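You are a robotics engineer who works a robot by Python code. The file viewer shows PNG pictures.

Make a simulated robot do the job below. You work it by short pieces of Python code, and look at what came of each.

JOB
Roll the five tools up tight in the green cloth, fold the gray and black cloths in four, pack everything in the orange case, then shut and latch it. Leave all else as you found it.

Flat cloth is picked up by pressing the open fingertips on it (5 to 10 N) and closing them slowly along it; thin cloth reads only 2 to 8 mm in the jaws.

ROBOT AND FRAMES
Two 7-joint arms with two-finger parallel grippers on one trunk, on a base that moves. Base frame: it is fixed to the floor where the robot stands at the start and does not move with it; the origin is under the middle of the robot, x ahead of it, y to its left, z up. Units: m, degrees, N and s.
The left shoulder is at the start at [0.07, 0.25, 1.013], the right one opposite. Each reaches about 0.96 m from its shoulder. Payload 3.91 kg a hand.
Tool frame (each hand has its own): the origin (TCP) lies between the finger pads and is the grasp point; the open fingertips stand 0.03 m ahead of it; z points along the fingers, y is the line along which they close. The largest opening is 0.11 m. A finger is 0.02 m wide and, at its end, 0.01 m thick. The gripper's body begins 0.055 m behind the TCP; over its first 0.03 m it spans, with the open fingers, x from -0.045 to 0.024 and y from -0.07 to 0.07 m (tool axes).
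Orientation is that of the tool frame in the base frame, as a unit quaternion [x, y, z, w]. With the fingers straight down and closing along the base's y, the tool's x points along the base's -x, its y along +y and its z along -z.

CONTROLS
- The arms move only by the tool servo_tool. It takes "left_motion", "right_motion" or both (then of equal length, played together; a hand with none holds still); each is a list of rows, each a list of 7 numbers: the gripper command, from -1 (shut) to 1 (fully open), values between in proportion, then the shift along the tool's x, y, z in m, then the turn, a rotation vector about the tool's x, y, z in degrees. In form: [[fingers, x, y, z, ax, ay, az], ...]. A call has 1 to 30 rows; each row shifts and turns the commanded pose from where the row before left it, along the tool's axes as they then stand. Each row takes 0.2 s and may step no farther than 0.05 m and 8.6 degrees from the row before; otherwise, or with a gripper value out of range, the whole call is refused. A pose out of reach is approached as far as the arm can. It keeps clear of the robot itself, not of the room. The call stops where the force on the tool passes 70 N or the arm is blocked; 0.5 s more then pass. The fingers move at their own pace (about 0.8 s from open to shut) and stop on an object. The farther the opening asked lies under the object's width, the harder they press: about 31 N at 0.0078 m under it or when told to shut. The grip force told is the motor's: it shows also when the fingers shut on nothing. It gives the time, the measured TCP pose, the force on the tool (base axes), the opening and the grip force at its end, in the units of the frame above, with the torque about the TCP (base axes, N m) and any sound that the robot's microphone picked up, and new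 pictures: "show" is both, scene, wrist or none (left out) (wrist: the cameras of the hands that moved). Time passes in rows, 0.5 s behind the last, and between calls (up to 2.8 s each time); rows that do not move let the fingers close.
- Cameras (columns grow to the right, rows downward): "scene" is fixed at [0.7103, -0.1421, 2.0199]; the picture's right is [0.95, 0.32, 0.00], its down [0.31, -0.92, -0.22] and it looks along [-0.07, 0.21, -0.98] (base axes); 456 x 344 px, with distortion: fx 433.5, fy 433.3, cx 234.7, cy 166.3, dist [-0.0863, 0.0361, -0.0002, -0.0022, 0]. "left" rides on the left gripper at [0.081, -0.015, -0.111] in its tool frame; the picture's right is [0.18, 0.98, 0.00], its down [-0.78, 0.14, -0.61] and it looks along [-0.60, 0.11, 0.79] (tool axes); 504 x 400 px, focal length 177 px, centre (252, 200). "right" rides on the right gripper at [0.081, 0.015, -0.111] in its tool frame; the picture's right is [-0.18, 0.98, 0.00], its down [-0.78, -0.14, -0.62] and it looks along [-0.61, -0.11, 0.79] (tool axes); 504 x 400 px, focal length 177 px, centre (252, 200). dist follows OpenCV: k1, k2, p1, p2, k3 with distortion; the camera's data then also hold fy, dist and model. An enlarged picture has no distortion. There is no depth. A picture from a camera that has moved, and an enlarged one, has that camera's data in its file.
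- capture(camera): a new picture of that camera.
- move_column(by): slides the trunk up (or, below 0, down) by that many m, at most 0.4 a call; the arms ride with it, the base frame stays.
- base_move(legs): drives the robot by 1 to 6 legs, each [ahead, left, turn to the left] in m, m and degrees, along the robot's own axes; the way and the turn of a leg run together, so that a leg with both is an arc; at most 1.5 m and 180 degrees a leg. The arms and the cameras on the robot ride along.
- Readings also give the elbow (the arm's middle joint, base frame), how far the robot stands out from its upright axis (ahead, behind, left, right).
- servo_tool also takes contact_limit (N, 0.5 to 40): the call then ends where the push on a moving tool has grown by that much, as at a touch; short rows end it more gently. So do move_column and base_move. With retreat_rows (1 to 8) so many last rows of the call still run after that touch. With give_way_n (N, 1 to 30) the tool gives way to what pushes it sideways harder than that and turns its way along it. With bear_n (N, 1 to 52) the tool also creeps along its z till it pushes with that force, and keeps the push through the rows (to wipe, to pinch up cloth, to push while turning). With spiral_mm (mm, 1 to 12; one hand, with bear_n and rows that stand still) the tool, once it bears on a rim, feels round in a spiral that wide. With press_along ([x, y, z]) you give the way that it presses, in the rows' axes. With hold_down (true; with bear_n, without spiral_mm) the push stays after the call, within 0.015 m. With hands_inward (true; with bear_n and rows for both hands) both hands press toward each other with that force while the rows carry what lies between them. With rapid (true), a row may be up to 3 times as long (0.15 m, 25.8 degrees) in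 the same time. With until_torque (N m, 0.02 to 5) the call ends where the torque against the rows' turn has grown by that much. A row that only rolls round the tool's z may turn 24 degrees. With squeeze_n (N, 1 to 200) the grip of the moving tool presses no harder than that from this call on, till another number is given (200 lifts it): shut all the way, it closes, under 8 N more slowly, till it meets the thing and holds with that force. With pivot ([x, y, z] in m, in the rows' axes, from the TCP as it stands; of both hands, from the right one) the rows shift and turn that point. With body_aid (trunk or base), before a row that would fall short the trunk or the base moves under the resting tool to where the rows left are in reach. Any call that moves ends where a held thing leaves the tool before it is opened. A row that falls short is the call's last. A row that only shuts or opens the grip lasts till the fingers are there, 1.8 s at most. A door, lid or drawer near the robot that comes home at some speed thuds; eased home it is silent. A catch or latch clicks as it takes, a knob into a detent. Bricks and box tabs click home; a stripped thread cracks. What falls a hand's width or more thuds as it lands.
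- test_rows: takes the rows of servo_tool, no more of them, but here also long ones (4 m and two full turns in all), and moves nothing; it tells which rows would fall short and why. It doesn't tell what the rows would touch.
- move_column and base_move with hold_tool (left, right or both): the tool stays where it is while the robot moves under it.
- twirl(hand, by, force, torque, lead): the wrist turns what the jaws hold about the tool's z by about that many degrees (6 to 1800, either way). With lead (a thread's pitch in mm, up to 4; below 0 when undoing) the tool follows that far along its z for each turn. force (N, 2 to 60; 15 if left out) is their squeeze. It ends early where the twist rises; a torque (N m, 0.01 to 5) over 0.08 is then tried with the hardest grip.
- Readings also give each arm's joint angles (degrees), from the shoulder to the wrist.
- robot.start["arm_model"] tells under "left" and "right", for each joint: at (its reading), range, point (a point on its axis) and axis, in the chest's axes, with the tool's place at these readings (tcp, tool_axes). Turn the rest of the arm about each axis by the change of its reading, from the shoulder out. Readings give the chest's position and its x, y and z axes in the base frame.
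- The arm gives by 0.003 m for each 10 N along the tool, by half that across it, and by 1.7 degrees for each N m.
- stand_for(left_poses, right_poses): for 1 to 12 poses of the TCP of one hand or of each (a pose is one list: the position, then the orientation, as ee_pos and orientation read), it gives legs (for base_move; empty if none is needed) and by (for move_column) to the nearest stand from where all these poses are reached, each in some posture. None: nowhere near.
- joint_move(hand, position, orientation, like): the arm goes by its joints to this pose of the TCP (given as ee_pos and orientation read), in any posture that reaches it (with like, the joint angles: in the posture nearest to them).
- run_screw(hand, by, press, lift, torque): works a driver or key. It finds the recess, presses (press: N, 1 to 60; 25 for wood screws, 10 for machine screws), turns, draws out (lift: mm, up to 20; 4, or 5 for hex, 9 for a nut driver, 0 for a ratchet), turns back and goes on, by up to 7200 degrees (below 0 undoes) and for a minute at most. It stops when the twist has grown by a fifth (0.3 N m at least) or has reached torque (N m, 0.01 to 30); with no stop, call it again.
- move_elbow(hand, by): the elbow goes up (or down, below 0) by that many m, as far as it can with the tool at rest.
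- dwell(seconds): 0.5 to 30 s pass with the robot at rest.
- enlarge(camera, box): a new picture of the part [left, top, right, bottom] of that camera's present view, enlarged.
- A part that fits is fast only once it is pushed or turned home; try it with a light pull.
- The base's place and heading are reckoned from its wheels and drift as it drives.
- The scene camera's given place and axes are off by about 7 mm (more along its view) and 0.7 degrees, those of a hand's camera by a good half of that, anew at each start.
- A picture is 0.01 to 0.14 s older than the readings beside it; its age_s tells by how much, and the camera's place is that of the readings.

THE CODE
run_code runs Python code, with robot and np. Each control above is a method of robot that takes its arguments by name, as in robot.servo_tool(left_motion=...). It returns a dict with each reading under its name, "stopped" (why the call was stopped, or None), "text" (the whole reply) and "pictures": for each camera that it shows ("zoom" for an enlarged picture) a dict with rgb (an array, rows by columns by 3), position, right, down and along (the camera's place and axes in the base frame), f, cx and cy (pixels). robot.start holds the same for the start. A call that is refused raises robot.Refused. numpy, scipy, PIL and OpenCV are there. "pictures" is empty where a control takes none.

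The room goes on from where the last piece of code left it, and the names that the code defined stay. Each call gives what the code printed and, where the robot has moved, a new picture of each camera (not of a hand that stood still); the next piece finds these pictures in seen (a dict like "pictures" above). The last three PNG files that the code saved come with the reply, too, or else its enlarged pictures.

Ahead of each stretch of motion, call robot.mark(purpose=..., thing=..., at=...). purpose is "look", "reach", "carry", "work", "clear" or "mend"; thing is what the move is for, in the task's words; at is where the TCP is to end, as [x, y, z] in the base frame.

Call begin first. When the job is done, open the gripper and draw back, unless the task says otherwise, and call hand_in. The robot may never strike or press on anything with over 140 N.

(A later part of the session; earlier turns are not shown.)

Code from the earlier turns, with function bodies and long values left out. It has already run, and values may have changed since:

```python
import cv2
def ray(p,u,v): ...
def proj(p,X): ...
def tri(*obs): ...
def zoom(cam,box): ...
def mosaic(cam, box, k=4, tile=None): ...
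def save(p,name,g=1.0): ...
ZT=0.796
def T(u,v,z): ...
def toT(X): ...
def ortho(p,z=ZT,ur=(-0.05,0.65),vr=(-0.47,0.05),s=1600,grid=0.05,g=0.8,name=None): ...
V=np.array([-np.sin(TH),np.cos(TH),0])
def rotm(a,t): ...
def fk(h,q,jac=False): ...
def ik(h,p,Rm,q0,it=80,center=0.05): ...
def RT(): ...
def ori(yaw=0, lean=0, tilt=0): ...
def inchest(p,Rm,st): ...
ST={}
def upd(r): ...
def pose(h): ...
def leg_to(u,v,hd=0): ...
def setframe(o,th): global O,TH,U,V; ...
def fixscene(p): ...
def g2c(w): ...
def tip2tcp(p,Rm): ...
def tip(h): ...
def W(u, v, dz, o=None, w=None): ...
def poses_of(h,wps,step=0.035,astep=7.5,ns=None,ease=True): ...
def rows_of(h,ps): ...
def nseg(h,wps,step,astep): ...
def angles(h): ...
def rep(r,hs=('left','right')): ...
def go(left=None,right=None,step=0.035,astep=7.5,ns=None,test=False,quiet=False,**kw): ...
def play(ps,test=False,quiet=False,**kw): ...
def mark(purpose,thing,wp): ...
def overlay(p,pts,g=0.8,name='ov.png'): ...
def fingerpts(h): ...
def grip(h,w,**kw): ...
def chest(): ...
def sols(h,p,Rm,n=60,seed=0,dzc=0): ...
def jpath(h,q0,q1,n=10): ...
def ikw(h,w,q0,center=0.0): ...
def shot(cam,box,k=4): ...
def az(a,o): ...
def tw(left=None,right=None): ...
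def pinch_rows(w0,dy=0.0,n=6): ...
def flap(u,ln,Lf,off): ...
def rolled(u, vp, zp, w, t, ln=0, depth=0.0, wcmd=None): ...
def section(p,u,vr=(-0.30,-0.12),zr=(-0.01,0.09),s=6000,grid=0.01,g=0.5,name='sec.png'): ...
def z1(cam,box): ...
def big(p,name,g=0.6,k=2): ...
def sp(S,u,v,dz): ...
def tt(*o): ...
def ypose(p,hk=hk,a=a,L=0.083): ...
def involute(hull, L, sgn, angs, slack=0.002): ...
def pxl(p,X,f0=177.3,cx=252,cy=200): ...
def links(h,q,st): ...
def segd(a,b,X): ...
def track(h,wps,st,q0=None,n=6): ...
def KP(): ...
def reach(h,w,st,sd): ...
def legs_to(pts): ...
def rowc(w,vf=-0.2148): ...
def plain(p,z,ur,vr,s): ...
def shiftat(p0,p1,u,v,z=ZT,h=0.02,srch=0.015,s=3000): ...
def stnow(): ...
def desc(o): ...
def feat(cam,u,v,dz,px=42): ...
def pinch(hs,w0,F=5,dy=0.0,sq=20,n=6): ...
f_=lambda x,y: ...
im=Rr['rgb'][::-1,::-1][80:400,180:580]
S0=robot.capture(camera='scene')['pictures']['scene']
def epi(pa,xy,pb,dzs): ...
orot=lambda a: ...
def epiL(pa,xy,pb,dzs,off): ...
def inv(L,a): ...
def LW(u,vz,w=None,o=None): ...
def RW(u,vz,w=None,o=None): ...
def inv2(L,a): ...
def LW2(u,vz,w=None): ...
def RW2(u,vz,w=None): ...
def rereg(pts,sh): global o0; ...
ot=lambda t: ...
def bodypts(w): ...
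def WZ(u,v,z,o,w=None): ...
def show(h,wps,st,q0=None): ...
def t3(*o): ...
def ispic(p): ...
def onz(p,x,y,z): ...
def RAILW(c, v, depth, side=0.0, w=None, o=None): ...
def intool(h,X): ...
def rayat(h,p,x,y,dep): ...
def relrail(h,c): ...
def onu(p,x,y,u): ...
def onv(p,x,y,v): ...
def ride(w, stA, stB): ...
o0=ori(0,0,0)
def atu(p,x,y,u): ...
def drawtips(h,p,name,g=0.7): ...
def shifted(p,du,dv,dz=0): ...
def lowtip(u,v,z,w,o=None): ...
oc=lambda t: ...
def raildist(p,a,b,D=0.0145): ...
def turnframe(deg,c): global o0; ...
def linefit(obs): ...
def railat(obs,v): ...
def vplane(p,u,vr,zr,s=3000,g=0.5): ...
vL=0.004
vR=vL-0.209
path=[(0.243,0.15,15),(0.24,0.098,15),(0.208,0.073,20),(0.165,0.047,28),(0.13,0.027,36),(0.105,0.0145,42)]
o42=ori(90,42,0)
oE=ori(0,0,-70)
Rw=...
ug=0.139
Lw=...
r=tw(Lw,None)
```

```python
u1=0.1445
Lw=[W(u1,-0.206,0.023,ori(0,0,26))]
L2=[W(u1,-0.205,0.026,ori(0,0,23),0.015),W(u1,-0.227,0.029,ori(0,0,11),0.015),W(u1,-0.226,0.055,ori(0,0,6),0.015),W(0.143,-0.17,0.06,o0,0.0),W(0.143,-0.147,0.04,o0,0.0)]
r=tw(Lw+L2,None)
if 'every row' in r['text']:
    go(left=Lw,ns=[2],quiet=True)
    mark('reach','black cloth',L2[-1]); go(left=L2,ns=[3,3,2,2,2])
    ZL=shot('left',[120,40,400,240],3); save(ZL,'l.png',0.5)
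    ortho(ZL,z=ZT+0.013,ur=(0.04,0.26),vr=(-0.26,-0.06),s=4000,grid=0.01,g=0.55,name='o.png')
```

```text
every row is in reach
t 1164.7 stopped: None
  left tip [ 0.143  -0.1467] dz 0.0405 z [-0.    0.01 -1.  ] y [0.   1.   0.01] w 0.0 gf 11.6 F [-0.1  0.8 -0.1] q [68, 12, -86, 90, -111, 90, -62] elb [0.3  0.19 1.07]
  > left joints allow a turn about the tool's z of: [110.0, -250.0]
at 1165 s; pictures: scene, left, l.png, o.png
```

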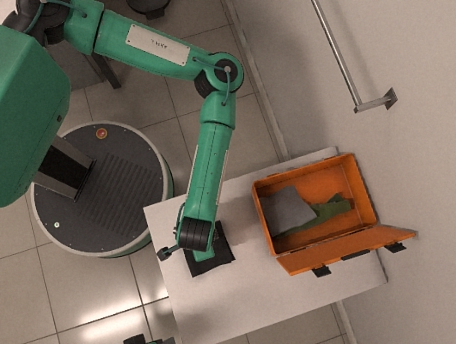

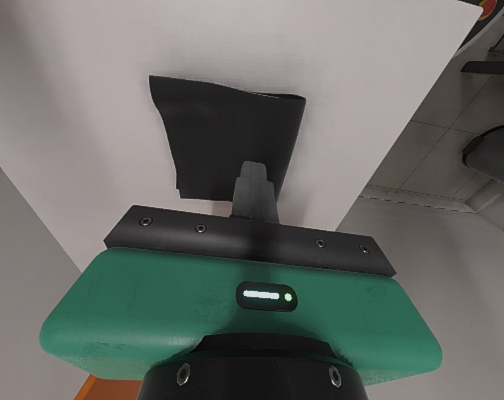

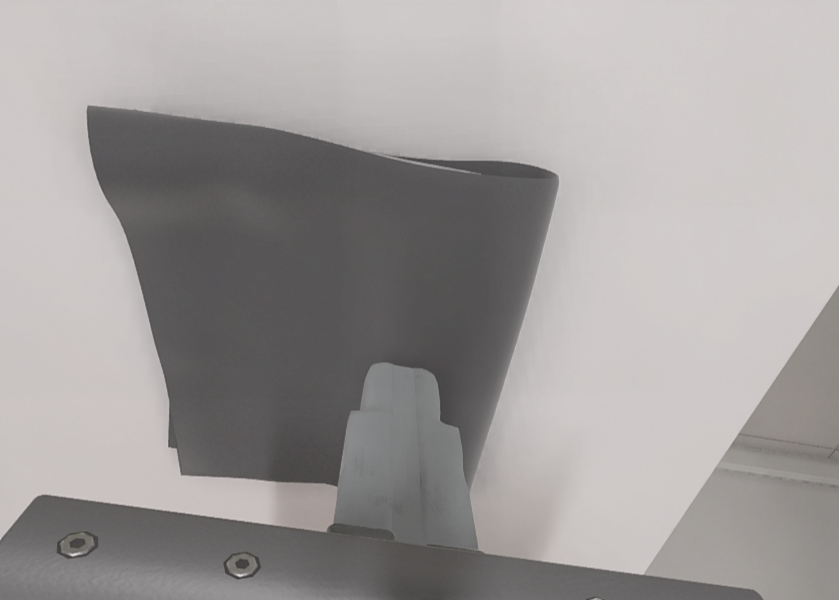

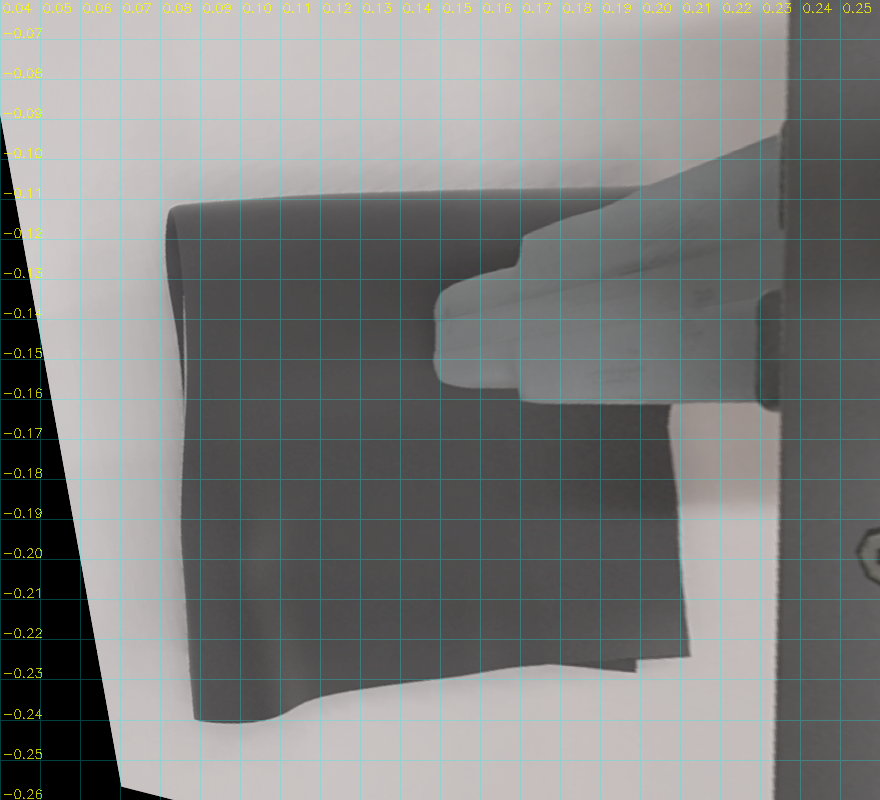

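```python
u2=0.1445
go(left=[W(u2,-0.149,0.017,o0,0.0)],ns=[2],quiet=True)
r=go(left=[W(u2,-0.149,0.005,o0,0.0)],ns=[4],contact_limit=3)
mark('work','black cloth',W(u2,-0.025,0.01,o0))
d=pose('left')[1].T@(0.124*V)/10
r=upd(robot.servo_tool(left_motion=[[-1,0,0,0,0,0,0]]*2+[[-1,d[0],d[1],d[2],0,0,0]]*10,bear_n=3)); rep(r,['left'])
ZL=shot('left',[60,60,360,240],3)
ortho(ZL,z=ZT+0.013,ur=(0.04,0.26),vr=(-0.15,0.05),s=4000,grid=0.01,g=0.55,name='o.png');
```

```text
t 1166.9 stopped: stopped in row 4 (left hand): the force on the tool changed by as much as was asked; the commanded pose now lies on the row's line, as far along as the tool got
  left tip [ 0.1438 -0.1491] dz 0.0098 z [-0. -0. -1.] y [ 0.  1. -0.] w 0.0 gf 11.7 F [0.1 0.8 1.2] q [66, 11, -87, 88, -114, 87, -63] elb [0.29 0.19 1.05]
  > left joints allow a turn about the tool's z of: [110.0, -260.0]
  > stopped in row 4 (left hand): the force on the tool changed by as much as was asked; the commanded pose now lies on the row's line, as far along as the tool got
t 1169.8 stopped: None
  left tip [ 0.144  -0.0258] dz 0.0092 z [ 0.   -0.01 -1.  ] y [ 0.    1.   -0.01] w 0.0 gf 12.2 F [-0.1 -0.2  4.1] q [63, 27, -89, 110, -117, 87, -56] elb [0.33 0.29 1.05]
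  > left joints allow a turn about the tool's z of: [120.0, -250.0]
at 1170 s; pictures: scene, left, o.png
```

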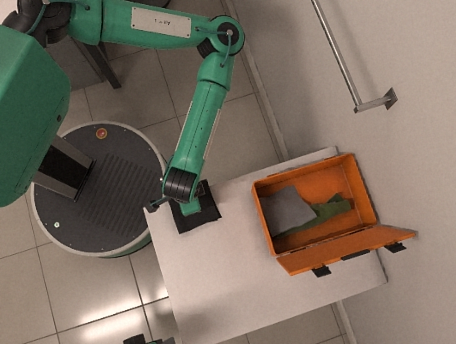

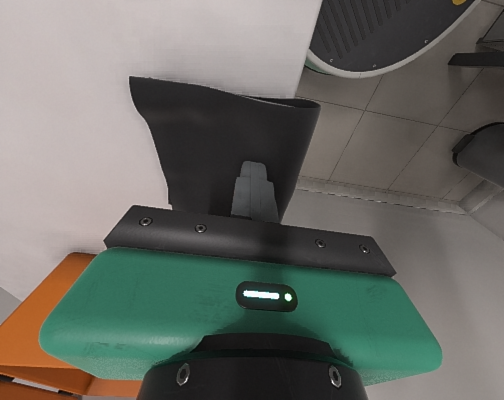

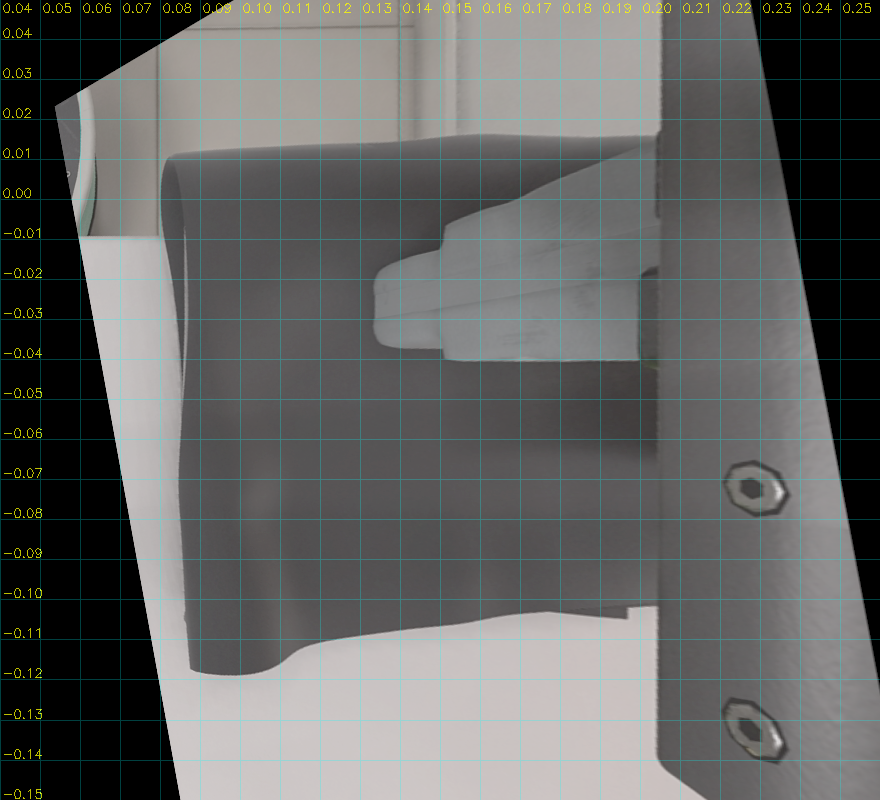

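```python
oE=ori(0,0,-65); u3=0.147
Lw=[W(0.144,-0.022,0.035,ori(0,0,-4),0.006),W(0.146,0.022,0.048,ori(0,0,-30),0.03),W(u3,0.04,0.022,ori(0,0,-56),0.042),lowtip(u3,0.032,-0.012,0.042),lowtip(u3,0.003,-0.019,0.042),lowtip(u3,0.003,-0.008,0.026),lowtip(u3,0.002,0.0,0.014),lowtip(u3,0.001,0.004,0.0)]
r=tw(Lw,None)
if 'every row' in r['text']:
    mark('reach','black cloth',Lw[-1]); go(left=Lw,ns=[2,4,4,2,3,2,2,2],squeeze_n=15,quiet=True); grip('left',0.0,squeeze_n=15)
    save(z1('left',[200,70,330,225]),'l0.png',0.5)
    Cw=[W(u3,-0.018,0.05,ori(0,0,-47)),W(0.155,-0.045,0.125,ori(0,0,-22)),W(0.185,-0.07,0.215,ori(0,0,-5)),W(0.25,-0.085,0.258,o0),W(0.372,-0.09,0.258,oc(0)),W(0.387,-0.088,0.20,oc(0))]
    r=tw(Cw,None)
    if 'every row' in r['text'] and ST['left_gripper_width']>0.002:
        mark('carry','black cloth',W(0.387,-0.163,0.068,oc(7))); go(left=Cw,ns=[3,4,3,2,4,3])
        ZL=shot('left',[100,40,400,240],3); save(ZL,'l.png',0.5)
        x,y=proj(S0,T(0.38,-0.12,ZT+0.1))[0]
        save(z1('scene',[x-60,y-45,x+60,y+45]),'s.png',0.55)
```

```text
every row is in reach
t 1175.5 stopped: None
  left tip [0.1471 0.0011] dz 0.0056 z [ 0.   -0.91 -0.42] y [ 0.    0.42 -0.91] w 0.0039 gf 16.2 F [ 0.2 -0.1  4.8] q [-5, 39, -38, 123, -152, 27, -93] elb [0.13 0.57 0.9 ]
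  > left joints allow a turn about the tool's z of: [90.0, -160.0]
every row is in reach
t 1179.7 stopped: None
  left tip [ 0.3884 -0.0891] dz 0.1951 z [-0.    0.01 -1.  ] y [0.02 1.   0.01] w 0.0036 gf 15.6 F [-0.1  0.8 -0.4] q [84, 29, -80, 79, -97, 96, -91] elb [0.37 0.28 1.18]
  > left joints allow a turn about the tool's z of: [80.0, -270.0]
at 1181 s; pictures: scene, left, l0.png, l.png, s.png
```

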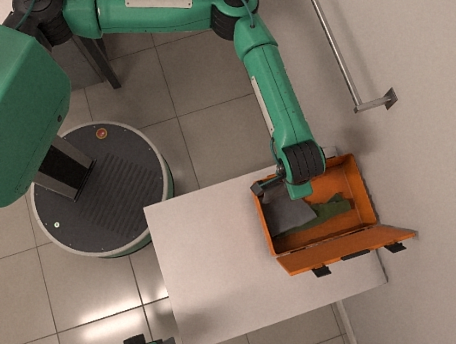

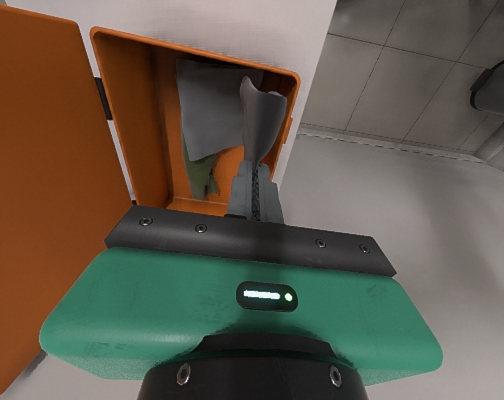

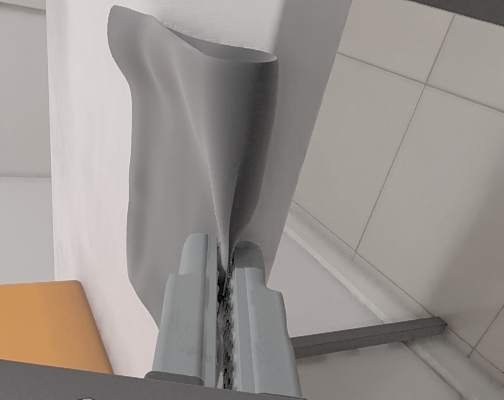

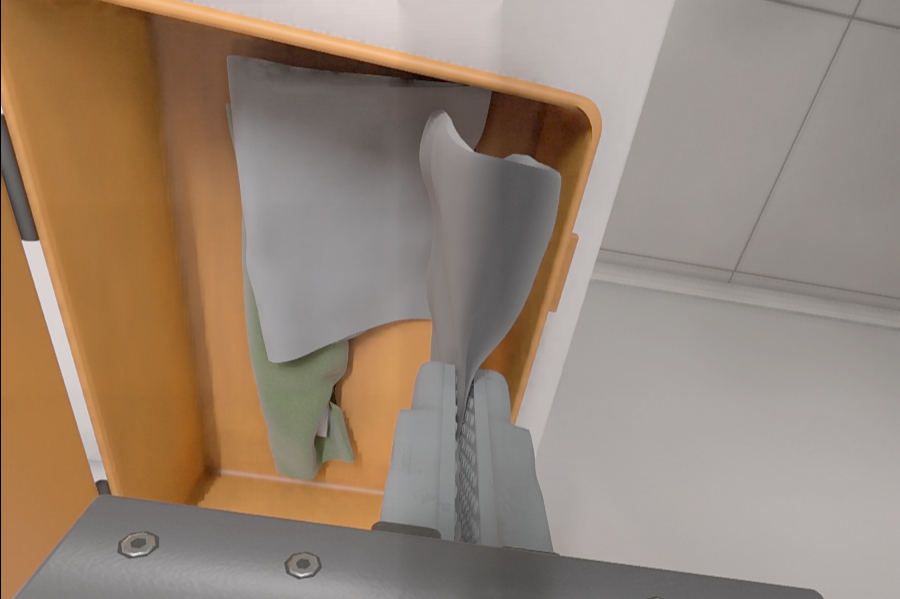

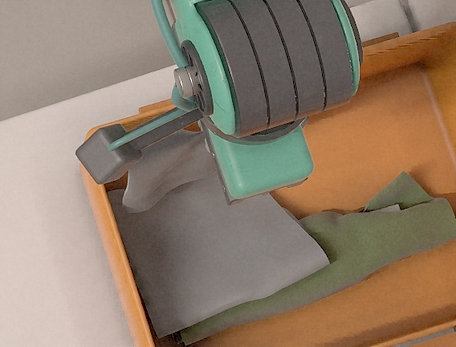

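```python
Dw=[W(0.388,-0.078,0.135,oc(0)),W(0.388,-0.09,0.113,oc(2)),W(0.388,-0.122,0.093,oc(5)),W(0.388,-0.149,0.079,oc(7)),W(0.388,-0.164,0.07,oc(7))]
go(left=Dw,ns=[3,2,2,2,2])
ZL=shot('left',[130,20,430,240],3); save(ZL,'l.png',0.42)
```

```text
t 1183.6 stopped: None
  left tip [ 0.3871 -0.1643] dz 0.0697 z [-0.    0.12 -0.99] y [0.03 0.99 0.12] w 0.0036 gf 15.5 F [-0.1  1.  -0.3] q [78, 11, -86, 52, -102, 90, -100] elb [0.31 0.17 1.13]
  > left joints allow a turn about the tool's z of: [70.0, -280.0]
at 1184 s; pictures: scene, left, l.png
```

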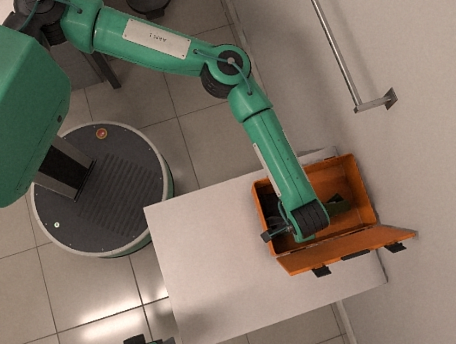

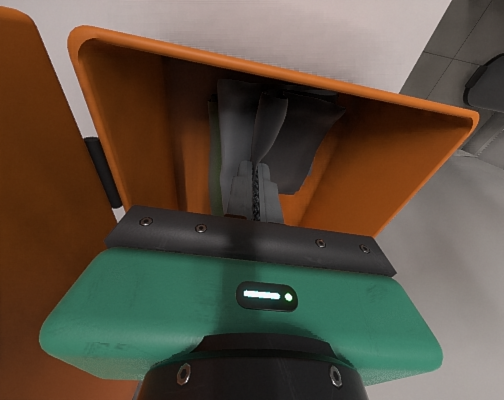

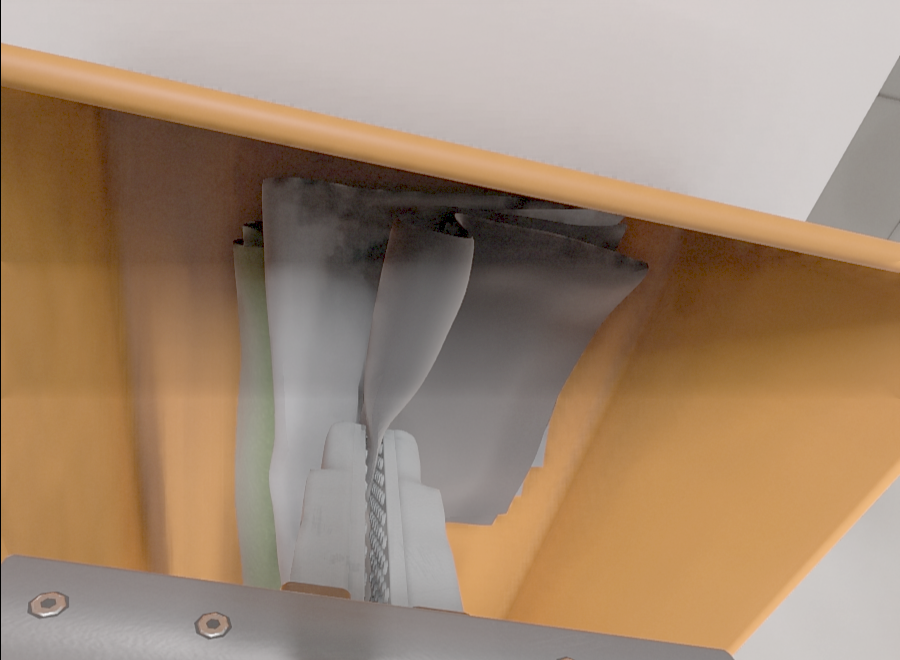

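```python
go(left=[W(0.387,-0.171,0.062,oc(4))],ns=[2],quiet=True)
Lw=[W(0.387,-0.172,0.062,oc(3),0.018),W(0.387,-0.186,0.066,oc(-6),0.018),W(0.387,-0.186,0.095,oc(-6),0.018),W(0.385,-0.15,0.18,oc(0),0.03)]
mark('clear','black cloth',Lw[-1]); go(left=Lw,ns=[3,2,2,3])
ZL=shot('left',[130,20,430,240],3); save(ZL,'l.png',0.45)
ortho(ZL,z=ZT+0.038,ur=(0.29,0.60),vr=(-0.27,-0.03),s=3000,grid=0.02,g=0.45,name='o.png');
```

```text
t 1187.2 stopped: None
  left tip [ 0.385  -0.1487] dz 0.1798 z [ 0.01 -0.01 -1.  ] y [ 0.02  1.   -0.01] w 0.0297 gf 0.0 F [ 0.1  0.9 -0.1] q [84, 20, -82, 68, -98, 93, -93] elb [0.35 0.23 1.18]
  > left joints allow a turn about the tool's z of: [70.0, -270.0]
at 1187 s; pictures: scene, left, l.png, o.png
```

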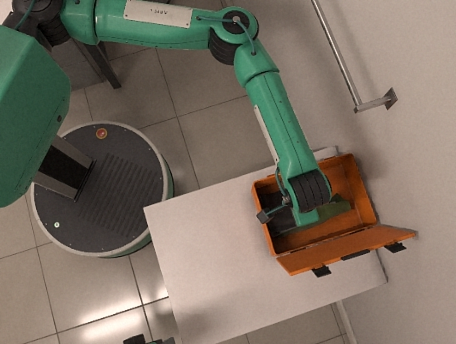

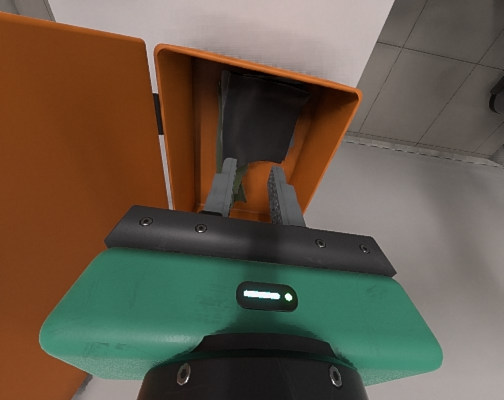

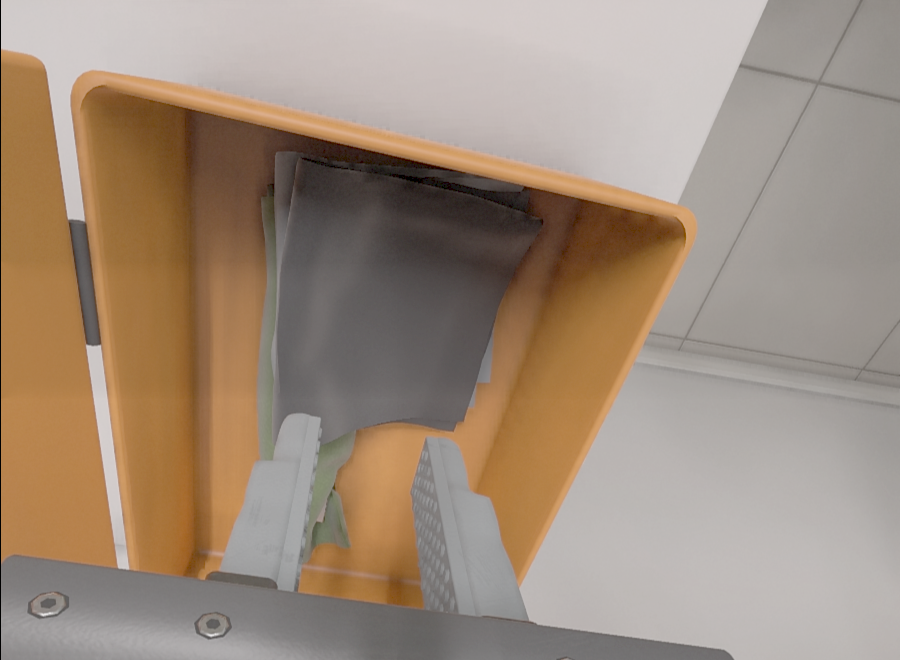

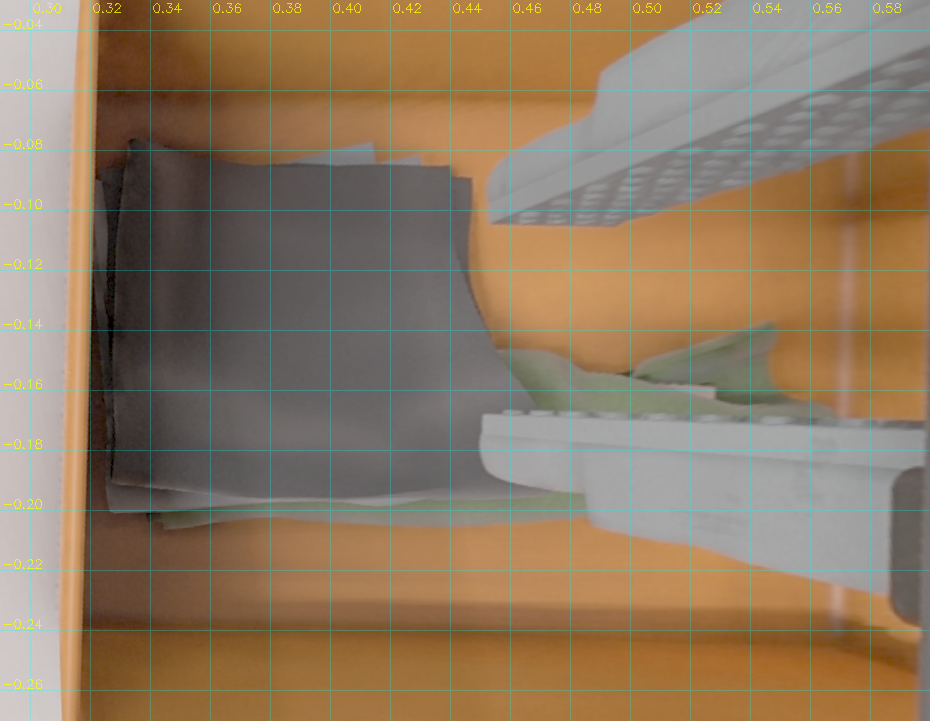

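```python
Zb=z1('left',[216,160,266,210]); save(Zb,'l.png',0.45)
x,y=proj(S0,T(0.44,-0.29,1.11))[0]
save(z1('scene',[x-76,y-45,x+76,y+45]),'s.png',0.6)
PR=shot('right',[0,130,230,330],3); save(PR,'r.png',0.6)
```

```text
at 1187 s; pictures: l.png, s.png, r.png
```

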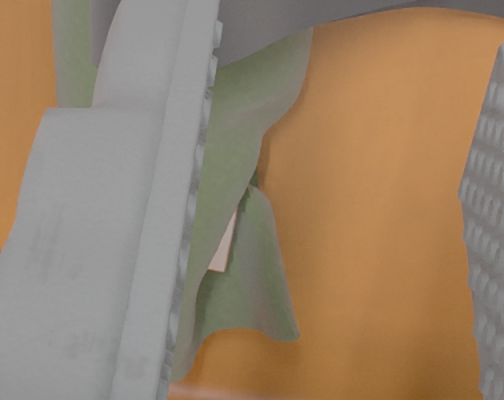

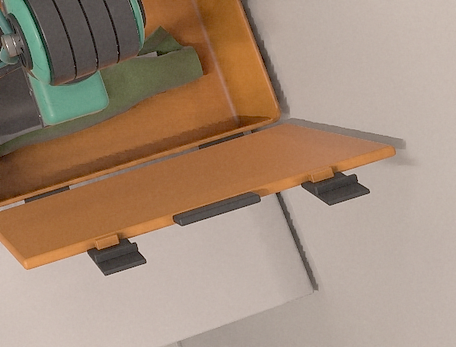

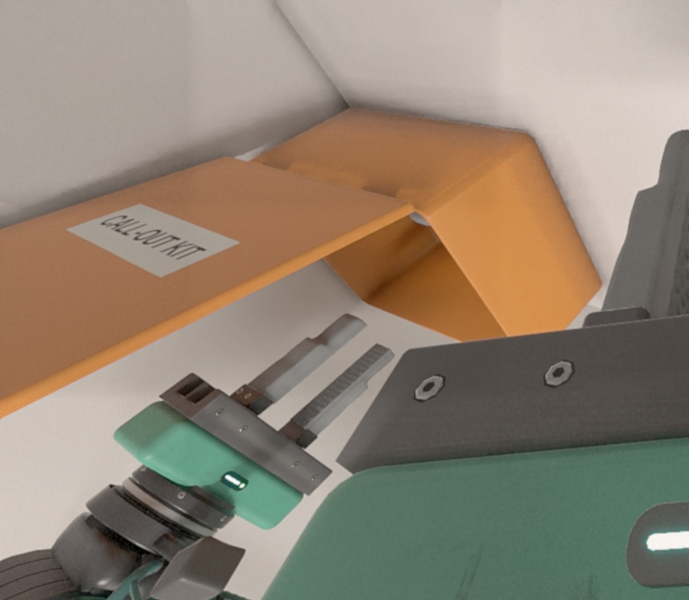

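```python
SL=shot('scene',[260,215,420,300],6)
Lw=[WZ(0.395,-0.15,1.09,ori(-1.5,0,-8),0.03),WZ(0.415,-0.215,1.175,ori(-1.5,2,-22),0.03)]
r=tw(Lw,None)
if 'every row' in r['text']:
    mark('reach','lid',Lw[-1]); go(left=Lw,ns=[3,4])
    LL=shot('left',[120,20,300,240],4); save(LL,'l.png',0.55)
    save(SL,'s.png',0.6)
```

```text
every row is in reach
t 1189.3 stopped: None
  left tip [ 0.4155 -0.2157] dz 0.3789 z [ 0.03 -0.37 -0.93] y [ 0.03  0.93 -0.37] w 0.0297 gf 0.1 F [ 0.2  1.1 -0.1] q [95, 18, -72, 60, -95, 88, -98] elb [0.34 0.21 1.26]
  > left joints allow a turn about the tool's z of: [70.0, -270.0]
at 1189 s; pictures: scene, left, l.png, s.png
```

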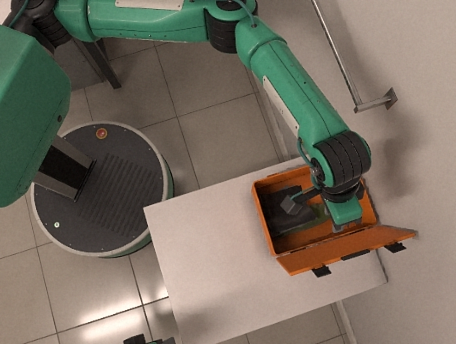

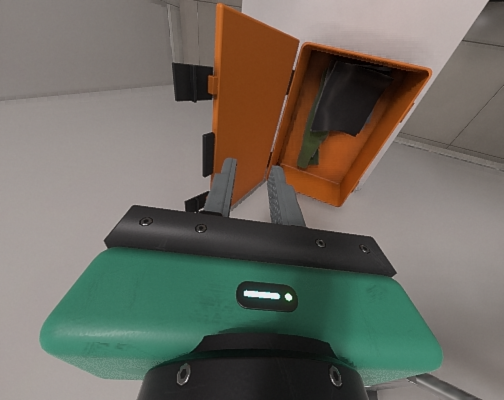

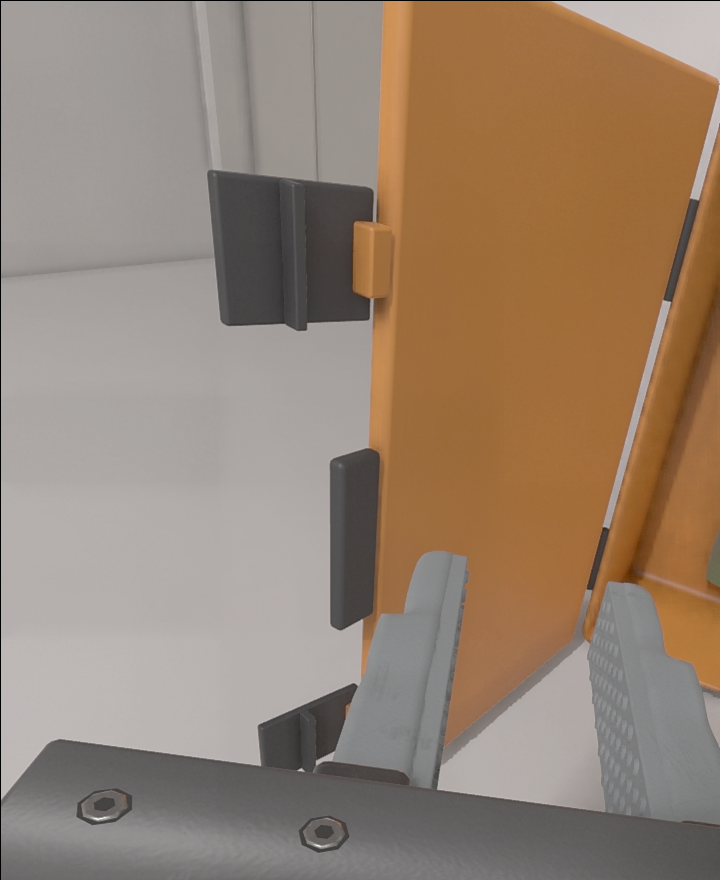

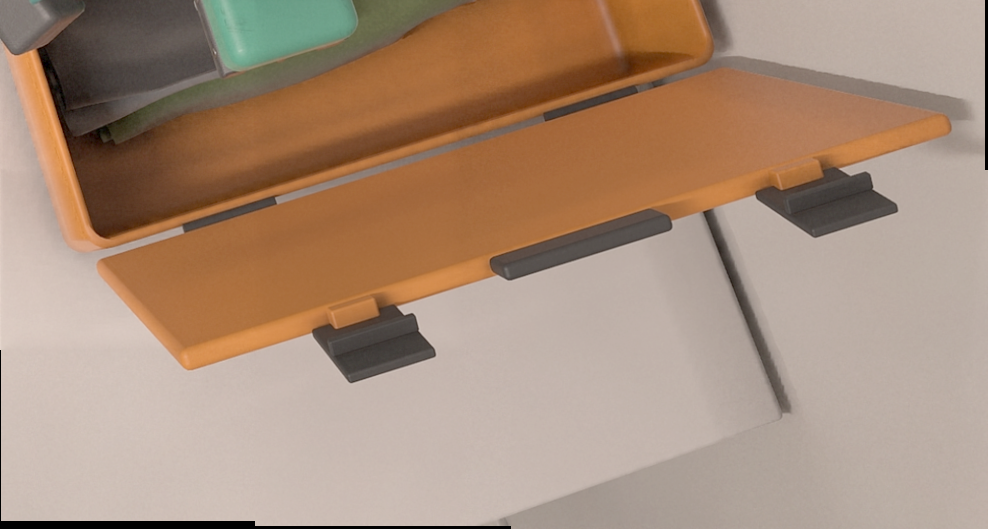

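```python
SLs=shifted(SL,0.009,-0.005,0.008)
for nm,a,b in [('latch tip -u',(210,173),(350,379)),('latch tip +u',(224,323),(434,352)),('latch root -u',(372,189),(314,333)),('hook top -u',(298,183),(333,344)),('hook top +u',(302,329),(414,316)),
               ('tab top -u',(337,461),(508,271)),('tab top +u',(337,627),(668,223)),('tab base -u',(376,452),(493,259)),('lid bottom -u',(716,80),(99,262)),('hinge a',(693,200),(184,228)),('hinge b',(668,300),(275,202)),('hinge c',(604,528),(545,116)),
               ('far latch tip -u',(260,727),(815,234)),('far root -u',(356,686),(757,195)),('boss top -u',(372,225),(333,313)),('boss top +u',(372,296),(374,301))]:
    print(nm,*t3((LL,*a),(SLs,*b)))
```

```text
latch tip -u [ 0.3523 -0.3103  1.1553] [0.0003 0.0003]
latch tip +u [ 0.3818 -0.3108  1.1553] [0.0001 0.0001]
latch root -u [ 0.3531 -0.2958  1.1134] [0.0003 0.0003]
hook top -u [ 0.3529 -0.2993  1.1397] [0.001 0.001]
hook top +u [ 0.3826 -0.2992  1.1406] [0.0002 0.0002]
tab top -u [ 0.4199 -0.2959  1.1309] [0. 0.]
tab top +u [ 0.4778 -0.2968  1.1329] [0.0017 0.0017]
tab base -u [ 0.4201 -0.2915  1.1163] [0.0002 0.0002]
lid bottom -u [ 0.3102 -0.2539  0.9126] [0.0001 0.0001]
hinge a [ 0.3513 -0.2525  0.9019] [0.0011 0.0011]
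hinge b [ 0.3937 -0.254   0.8952] [0.0018 0.0018]
hinge c [ 0.507  -0.2532  0.9317] [0.0028 0.0028]
far latch tip -u [ 0.5146 -0.3134  1.1573] [0.0014 0.0014]
far root -u [ 0.5146 -0.298   1.1193] [0.002 0.002]
boss top -u [ 0.3601 -0.2912  1.1209] [0.0006 0.0006]
boss top +u [ 0.3758 -0.2918  1.1192] [0.0002 0.0002]
at 1189 s; pictures: none, as the robot has not moved
```

```python
def lidW(th,tilt,dep,w=0.02,u=0.436,lean=2):
    s=np.clip((101-th)/101,0,1); Hv=-0.2545+0.002*s; Hz=0.914-0.001*s; rr=0.221-dep
    return WZ(u+0.003*s,Hv+rr*np.cos(np.radians(th)),Hz+rr*np.sin(np.radians(th)),ori(-1.5,lean,tilt),w)
arc=[(92,-20,0.016),(80,-25,0.017),(68,-31,0.018),(56,-38,0.018),(44,-46,0.017),(32,-53,0.016),(22,-59,0.015),(13,-64,0.014)]
pre=[lidW(100.8,-16,-0.018,0.024),lidW(100.8,-16,0.014,0.022)]
Lw=pre+[lidW(*a) for a in arc]+[lidW(0,-68,0.012)]
r=tw(Lw,None); show('left',Lw,stnow())
if 'every row' in r['text']:
    mark('reach','lid',pre[-1]); go(left=[WZ(0.43,-0.275,1.17,ori(-1.5,2,-18),0.026),pre[0]],ns=[2,2])
    save(z1('left',[190,100,310,220]),'l.png',0.55)
```

```text
left hand would fall short: row 1 (row 1: the arm is stretched; short by 0.006 m and 0.0 degrees; another posture of the arm reaches the last pose; with body_aid the robot looks for a place from which the rows are in reach)
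   left ([101, -12, -82, 2, -88, 86, -125], np.float64(0.0073), [0.2, 0.05, 1.29], [0.42, -0.23, 1.36], np.float64(0.253))
   left ([102, -23, -81, 2, -87, 86, -150], np.float64(0.3379), [0.14, 0.02, 1.29], [0.3, -0.3, 1.37], np.float64(0.248))
   left ([112, -23, -81, 2, -86, 91, -172], np.float64(0.539), [0.12, 0.03, 1.35], [0.28, -0.28, 1.48], np.float64(0.352))
   left ([118, -23, -83, 2, -88, 94, -172], np.float64(0.6177), [0.11, 0.04, 1.39], [0.25, -0.26, 1.55], np.float64(0.415))
   left ([123, -23, -84, 2, -89, 95, -172], np.float64(0.7012), [0.1, 0.05, 1.41], [0.23, -0.24, 1.6], np.float64(0.459))
   left ([127, -23, -85, 2, -89, 95, -172], np.float64(0.7978), [0.09, 0.06, 1.43], [0.21, -0.22, 1.64], np.float64(0.499))
   left ([132, -23, -85, 2, -89, 95, -172], np.float64(0.9094), [0.07, 0.08, 1.46], [0.18, -0.2, 1.69], np.float64(0.54))
   left ([136, -23, -86, 2, -90, 95, -172], np.float64(1.0118), [0.06, 0.09, 1.47], [0.15, -0.17, 1.72], np.float64(0.569))
   left ([137, -23, -86, 2, -89, 93, -172], np.float64(1.0804), [0.05, 0.09, 1.48], [0.14, -0.17, 1.73], np.float64(0.578))
   left ([143, -23, -85, 2, -88, 97, -172], np.float64(1.183), [0.03, 0.11, 1.51], [0.1, -0.13, 1.78], np.float64(0.622))
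   left ([140, -23, -95, 2, -98, 93, -172], np.float64(1.2616), [0.05, 0.1, 1.49], [0.13, -0.15, 1.75], np.float64(0.594))
at 1189 s; pictures: scene
```

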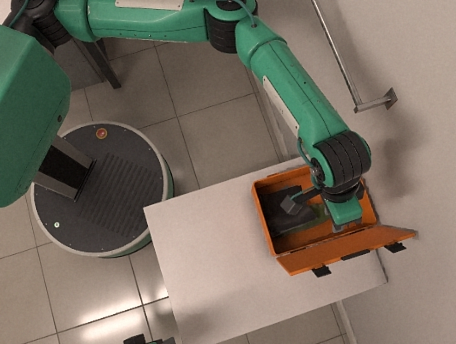

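```python
arc=[(92,-27,0.015),(80,-29,0.017),(68,-33,0.018),(56,-39,0.018),(44,-46,0.017),(32,-53,0.016),(22,-59,0.015),(13,-64,0.014)]
pre=[lidW(100.8,-26,-0.02,0.026,u=0.434,lean=5),lidW(100.8,-26,0.013,0.024,u=0.434,lean=5)]
Aw=[lidW(*a,w=0.022,u=0.434,lean=5) for a in arc]
Lw=pre+Aw+[lidW(0,-68,0.012,u=0.434,lean=5)]
r=tw(Lw,None); show('left',Lw,stnow())
if 'every row' in r['text']:
    mark('reach','lid',pre[-1]); go(left=[WZ(0.43,-0.272,1.172,ori(-1.5,4,-25),0.026),pre[0]],ns=[2,2])
    Lz=z1('left',[190,100,310,220]); save(Lz,'l.png',0.55)
```

```text
every row is in reach
   left ([99, 6, -84, 39, -88, 75, -107], np.float64(0.0), [0.29, 0.14, 1.28], [0.41, -0.2, 1.35], np.float64(0.251))
   left ([97, 8, -87, 44, -87, 71, -104], np.float64(0.0), [0.31, 0.15, 1.26], [0.41, -0.2, 1.32], np.float64(0.223))
   left ([97, 15, -87, 55, -87, 70, -100], np.float64(0.0), [0.33, 0.2, 1.26], [0.42, -0.16, 1.32], np.float64(0.24))
   left ([96, 24, -87, 67, -89, 68, -96], np.float64(0.0), [0.36, 0.25, 1.26], [0.42, -0.11, 1.31], np.float64(0.262))
   left ([93, 32, -85, 78, -92, 64, -93], np.float64(0.0), [0.37, 0.31, 1.24], [0.42, -0.06, 1.29], np.float64(0.288))
   left ([88, 41, -82, 88, -96, 58, -91], np.float64(0.0), [0.38, 0.36, 1.21], [0.42, -0.0, 1.25], np.float64(0.318))
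   left ([80, 48, -77, 96, -100, 50, -91], np.float64(0.0), [0.38, 0.42, 1.17], [0.42, 0.05, 1.21], np.float64(0.352))
   left ([71, 54, -73, 100, -102, 40, -93], np.float64(0.0), [0.37, 0.46, 1.14], [0.42, 0.1, 1.15], np.float64(0.384))
   left ([62, 57, -69, 102, -103, 31, -97], np.float64(0.0), [0.35, 0.49, 1.11], [0.42, 0.13, 1.1], np.float64(0.405))
   left ([55, 58, -67, 101, -100, 22, -104], np.float64(0.0), [0.34, 0.51, 1.09], [0.42, 0.15, 1.06], np.float64(0.416))
   left ([46, 57, -64, 98, -90, 15, -119], np.float64(0.0), [0.33, 0.51, 1.06], [0.42, 0.16, 1.0], np.float64(0.418))
t 1190.7 stopped: None
  left tip [ 0.4348 -0.2987] dz 0.3545 z [ 0.08 -0.44 -0.89] y [ 0.03  0.9  -0.44] w 0.0258 gf 0.0 F [0.2 1.  0.2] q [95, 6, -73, 40, -98, 79, -106] elb [0.3  0.14 1.26]
  > left joints allow a turn about the tool's z of: [60.0, -280.0]
at 1191 s; pictures: scene, left, l.png
```

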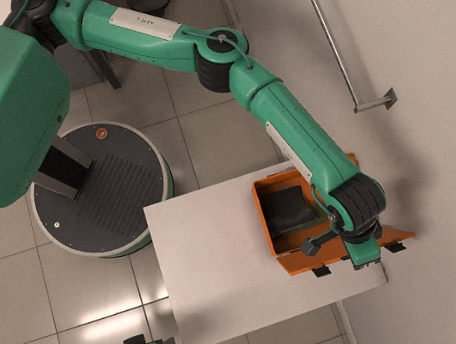

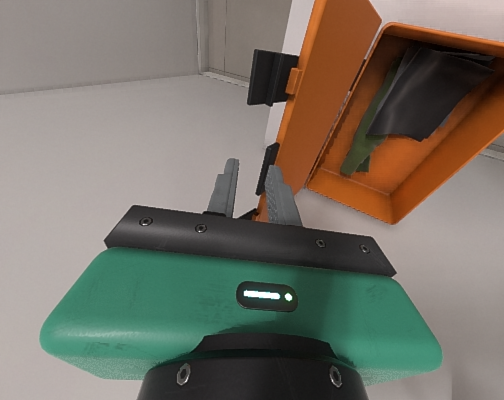

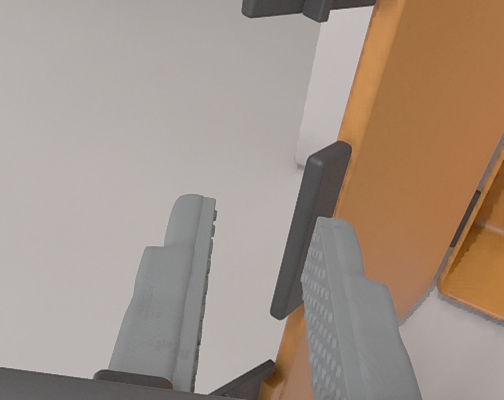

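```python
import inspect
r=robot.capture(camera='left'); save(r['pictures']['left'],'a.png')
Lz2=z1('left',[170,80,330,240]); save(Lz2,'b.png',0.8)
r=robot.capture(camera='scene'); save(r['pictures']['scene'],'c.png')
print(tip('left'))
```

```text
[ 0.4348 -0.2987  1.1505]
at 1191 s; pictures: a.png, b.png, c.png
```

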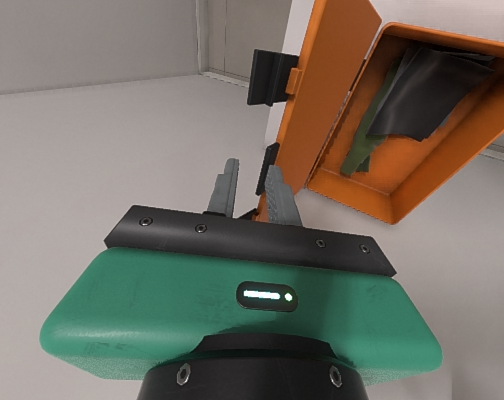

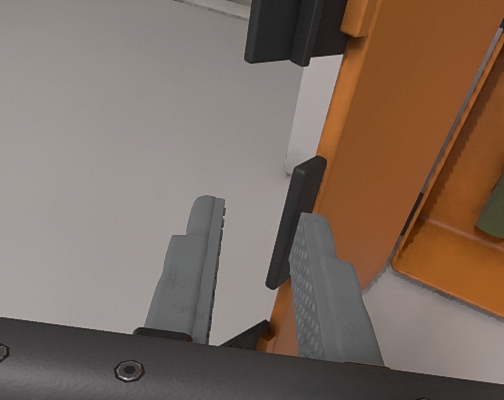

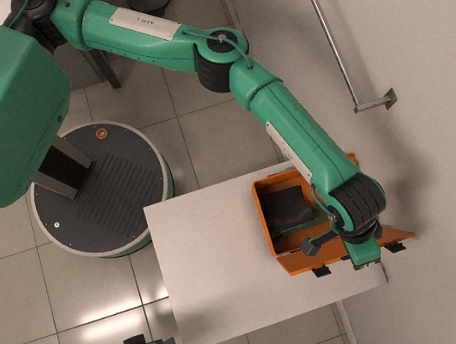

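```python
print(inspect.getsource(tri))
print(t3((LL,(337,461)),(Lz,(315,158))))
print(t3((LL,(337,627)),(Lz,(278,315))))
print(toT(LL['position']),toT(Lz['position']))
# project the planned tip positions in the current picture
im=(255*(Lz2['rgb']/255.)**0.7).astype(np.uint8).copy()
def fing(wp):
    P,Rm,w=wp
    for s in(-1,1):
        pts=[P+Rm@np.array([x,s*(w/2+y),0.03]) for x,y in((-0.01,0),(0.01,0),(0.01,0.01),(-0.01,0.01))]
        cv2.polylines(im,[proj(Lz2,pts).round().astype(np.int32)],True,(255,0,0),1)
fing(pre[0]); fing(pre[1])
pts=[T(u,-0.296,1.131) for u in (0.42,0.478)]
cv2.polylines(im,[proj(Lz2,pts).round().astype(np.int32)],False,(0,255,0),1)
save(im,'a.png')
```

```text
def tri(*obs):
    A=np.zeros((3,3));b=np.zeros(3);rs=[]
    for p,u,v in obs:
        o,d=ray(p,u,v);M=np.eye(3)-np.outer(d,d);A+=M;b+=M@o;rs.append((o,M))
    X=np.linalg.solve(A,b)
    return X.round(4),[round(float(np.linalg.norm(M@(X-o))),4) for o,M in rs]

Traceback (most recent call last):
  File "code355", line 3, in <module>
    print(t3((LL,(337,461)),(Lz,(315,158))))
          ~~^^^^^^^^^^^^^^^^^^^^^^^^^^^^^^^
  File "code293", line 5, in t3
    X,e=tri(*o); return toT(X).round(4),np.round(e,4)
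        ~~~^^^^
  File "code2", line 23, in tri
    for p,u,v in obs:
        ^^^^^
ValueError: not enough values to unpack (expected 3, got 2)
at 1191 s; pictures: none, as the robot has not moved
```

```python
print(t3((LL,337,461),(Lz,315,158)))
print(t3((LL,337,627),(Lz,278,315)))
print(toT(LL['position']),toT(Lz['position']))
im=(255*(Lz2['rgb']/255.)**0.7).astype(np.uint8).copy()
def fing(wp):
    P,Rm,w=wp
    for s in(-1,1):
        pts=[P+Rm@np.array([x,s*(w/2+y),0.03]) for x,y in((-0.01,0),(0.01,0),(0.01,0.01),(-0.01,0.01))]
        cv2.polylines(im,[proj(Lz2,pts).round().astype(np.int32)],True,(255,0,0),1)
fing(pre[0]); fing(pre[1])
pts=[T(u,-0.296,1.131) for u in (0.42,0.478)]
cv2.polylines(im,[proj(Lz2,pts).round().astype(np.int32)],False,(0,255,0),1)
save(im,'a.png')
print(toT(pre[1][0]+0.03*pre[1][1][:,2]))
```

```text
(array([ 0.4183, -0.2946,  1.1325]), array([0.0007, 0.0007]))
(array([ 0.4774, -0.2947,  1.1333]), array([0.0011, 0.0011]))
[ 0.3299 -0.1775  1.3071] [ 0.3424 -0.2521  1.2751]
[ 0.434  -0.2935  1.1183]
at 1191 s; pictures: a.png
```

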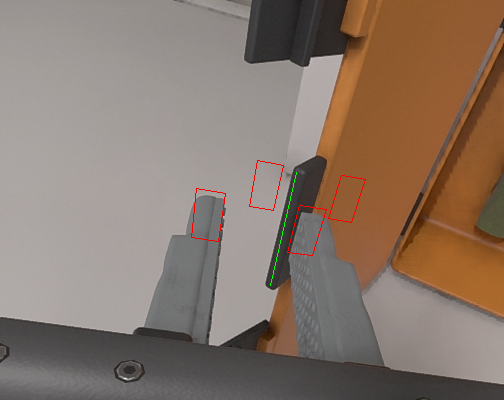

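```python
mark('reach','lid of the orange case',pre[1])
r=go(left=[pre[1]],ns=[3],contact_limit=5)
Ly=z1('left',[190,110,310,230]); save(Ly,'a.png',0.8)
```

```text
t 1192.5 stopped: None
  left tip [ 0.4338 -0.2943] dz 0.3227 z [ 0.09 -0.44 -0.9 ] y [ 0.02  0.9  -0.44] w 0.0258 gf 0.0 F [-0.   1.3  0.2] q [92, 8, -74, 45, -99, 77, -104] elb [0.31 0.15 1.24]
  > left joints allow a turn about the tool's z of: [60.0, -280.0]
at 1192 s; pictures: scene, left, a.png
```

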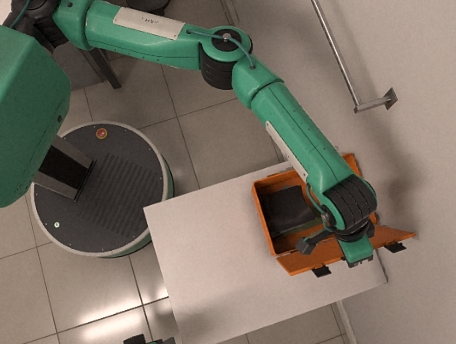

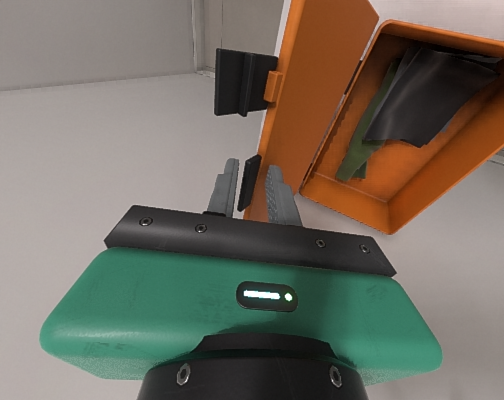

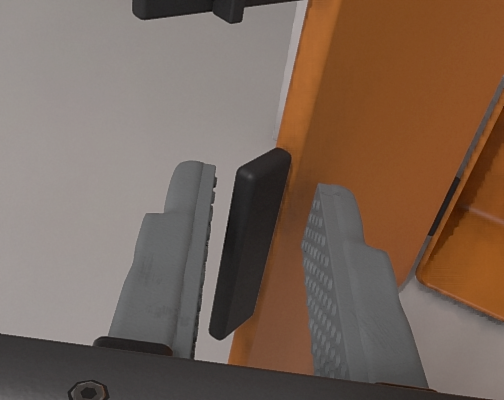

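```python
mark('work','lid of the orange case',Aw[-1])
r=go(left=Aw,contact_limit=10)
Lx=z1('left',[190,110,310,230]); save(Lx,'a.png',0.8)
```

```text
t 1206.4 stopped: None
  left tip [ 0.438  -0.0502] dz 0.1623 z [ 0.09 -0.9  -0.44] y [ 0.03  0.44 -0.9 ] w 0.0219 gf 0.3 F [ 0.1  1.7 -0.6] q [53, 58, -64, 101, -101, 23, -104] elb [0.34 0.51 1.08]
  > left joints allow a turn about the tool's z of: [70.0, -320.0]
at 1207 s; pictures: scene, left, a.png
```

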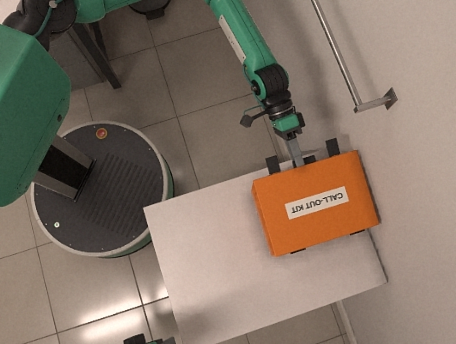

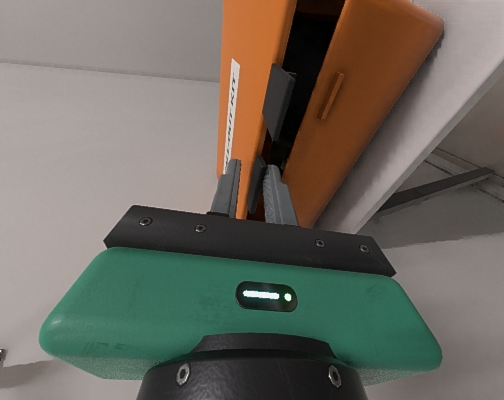

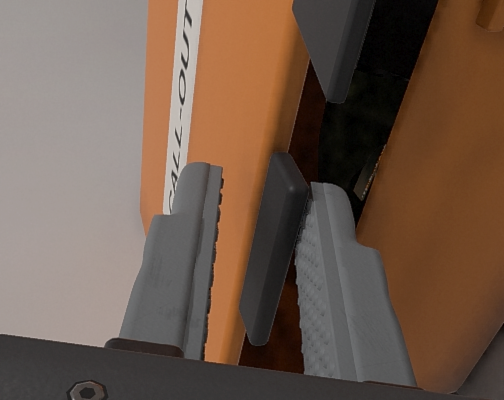

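```python
LA=shot('left',[220,0,400,240],4); save(LA,'a.png',0.7)
SA=shot('scene',[240,120,400,270],6); save(SA,'b.png',0.8)
print(LA['rgb'].shape,SA['rgb'].shape,toT(LA['position']))
```

```text
(960, 720, 3) (916, 979, 3) [0.3447 0.0628 1.0272]
at 1207 s; pictures: a.png, b.png
```

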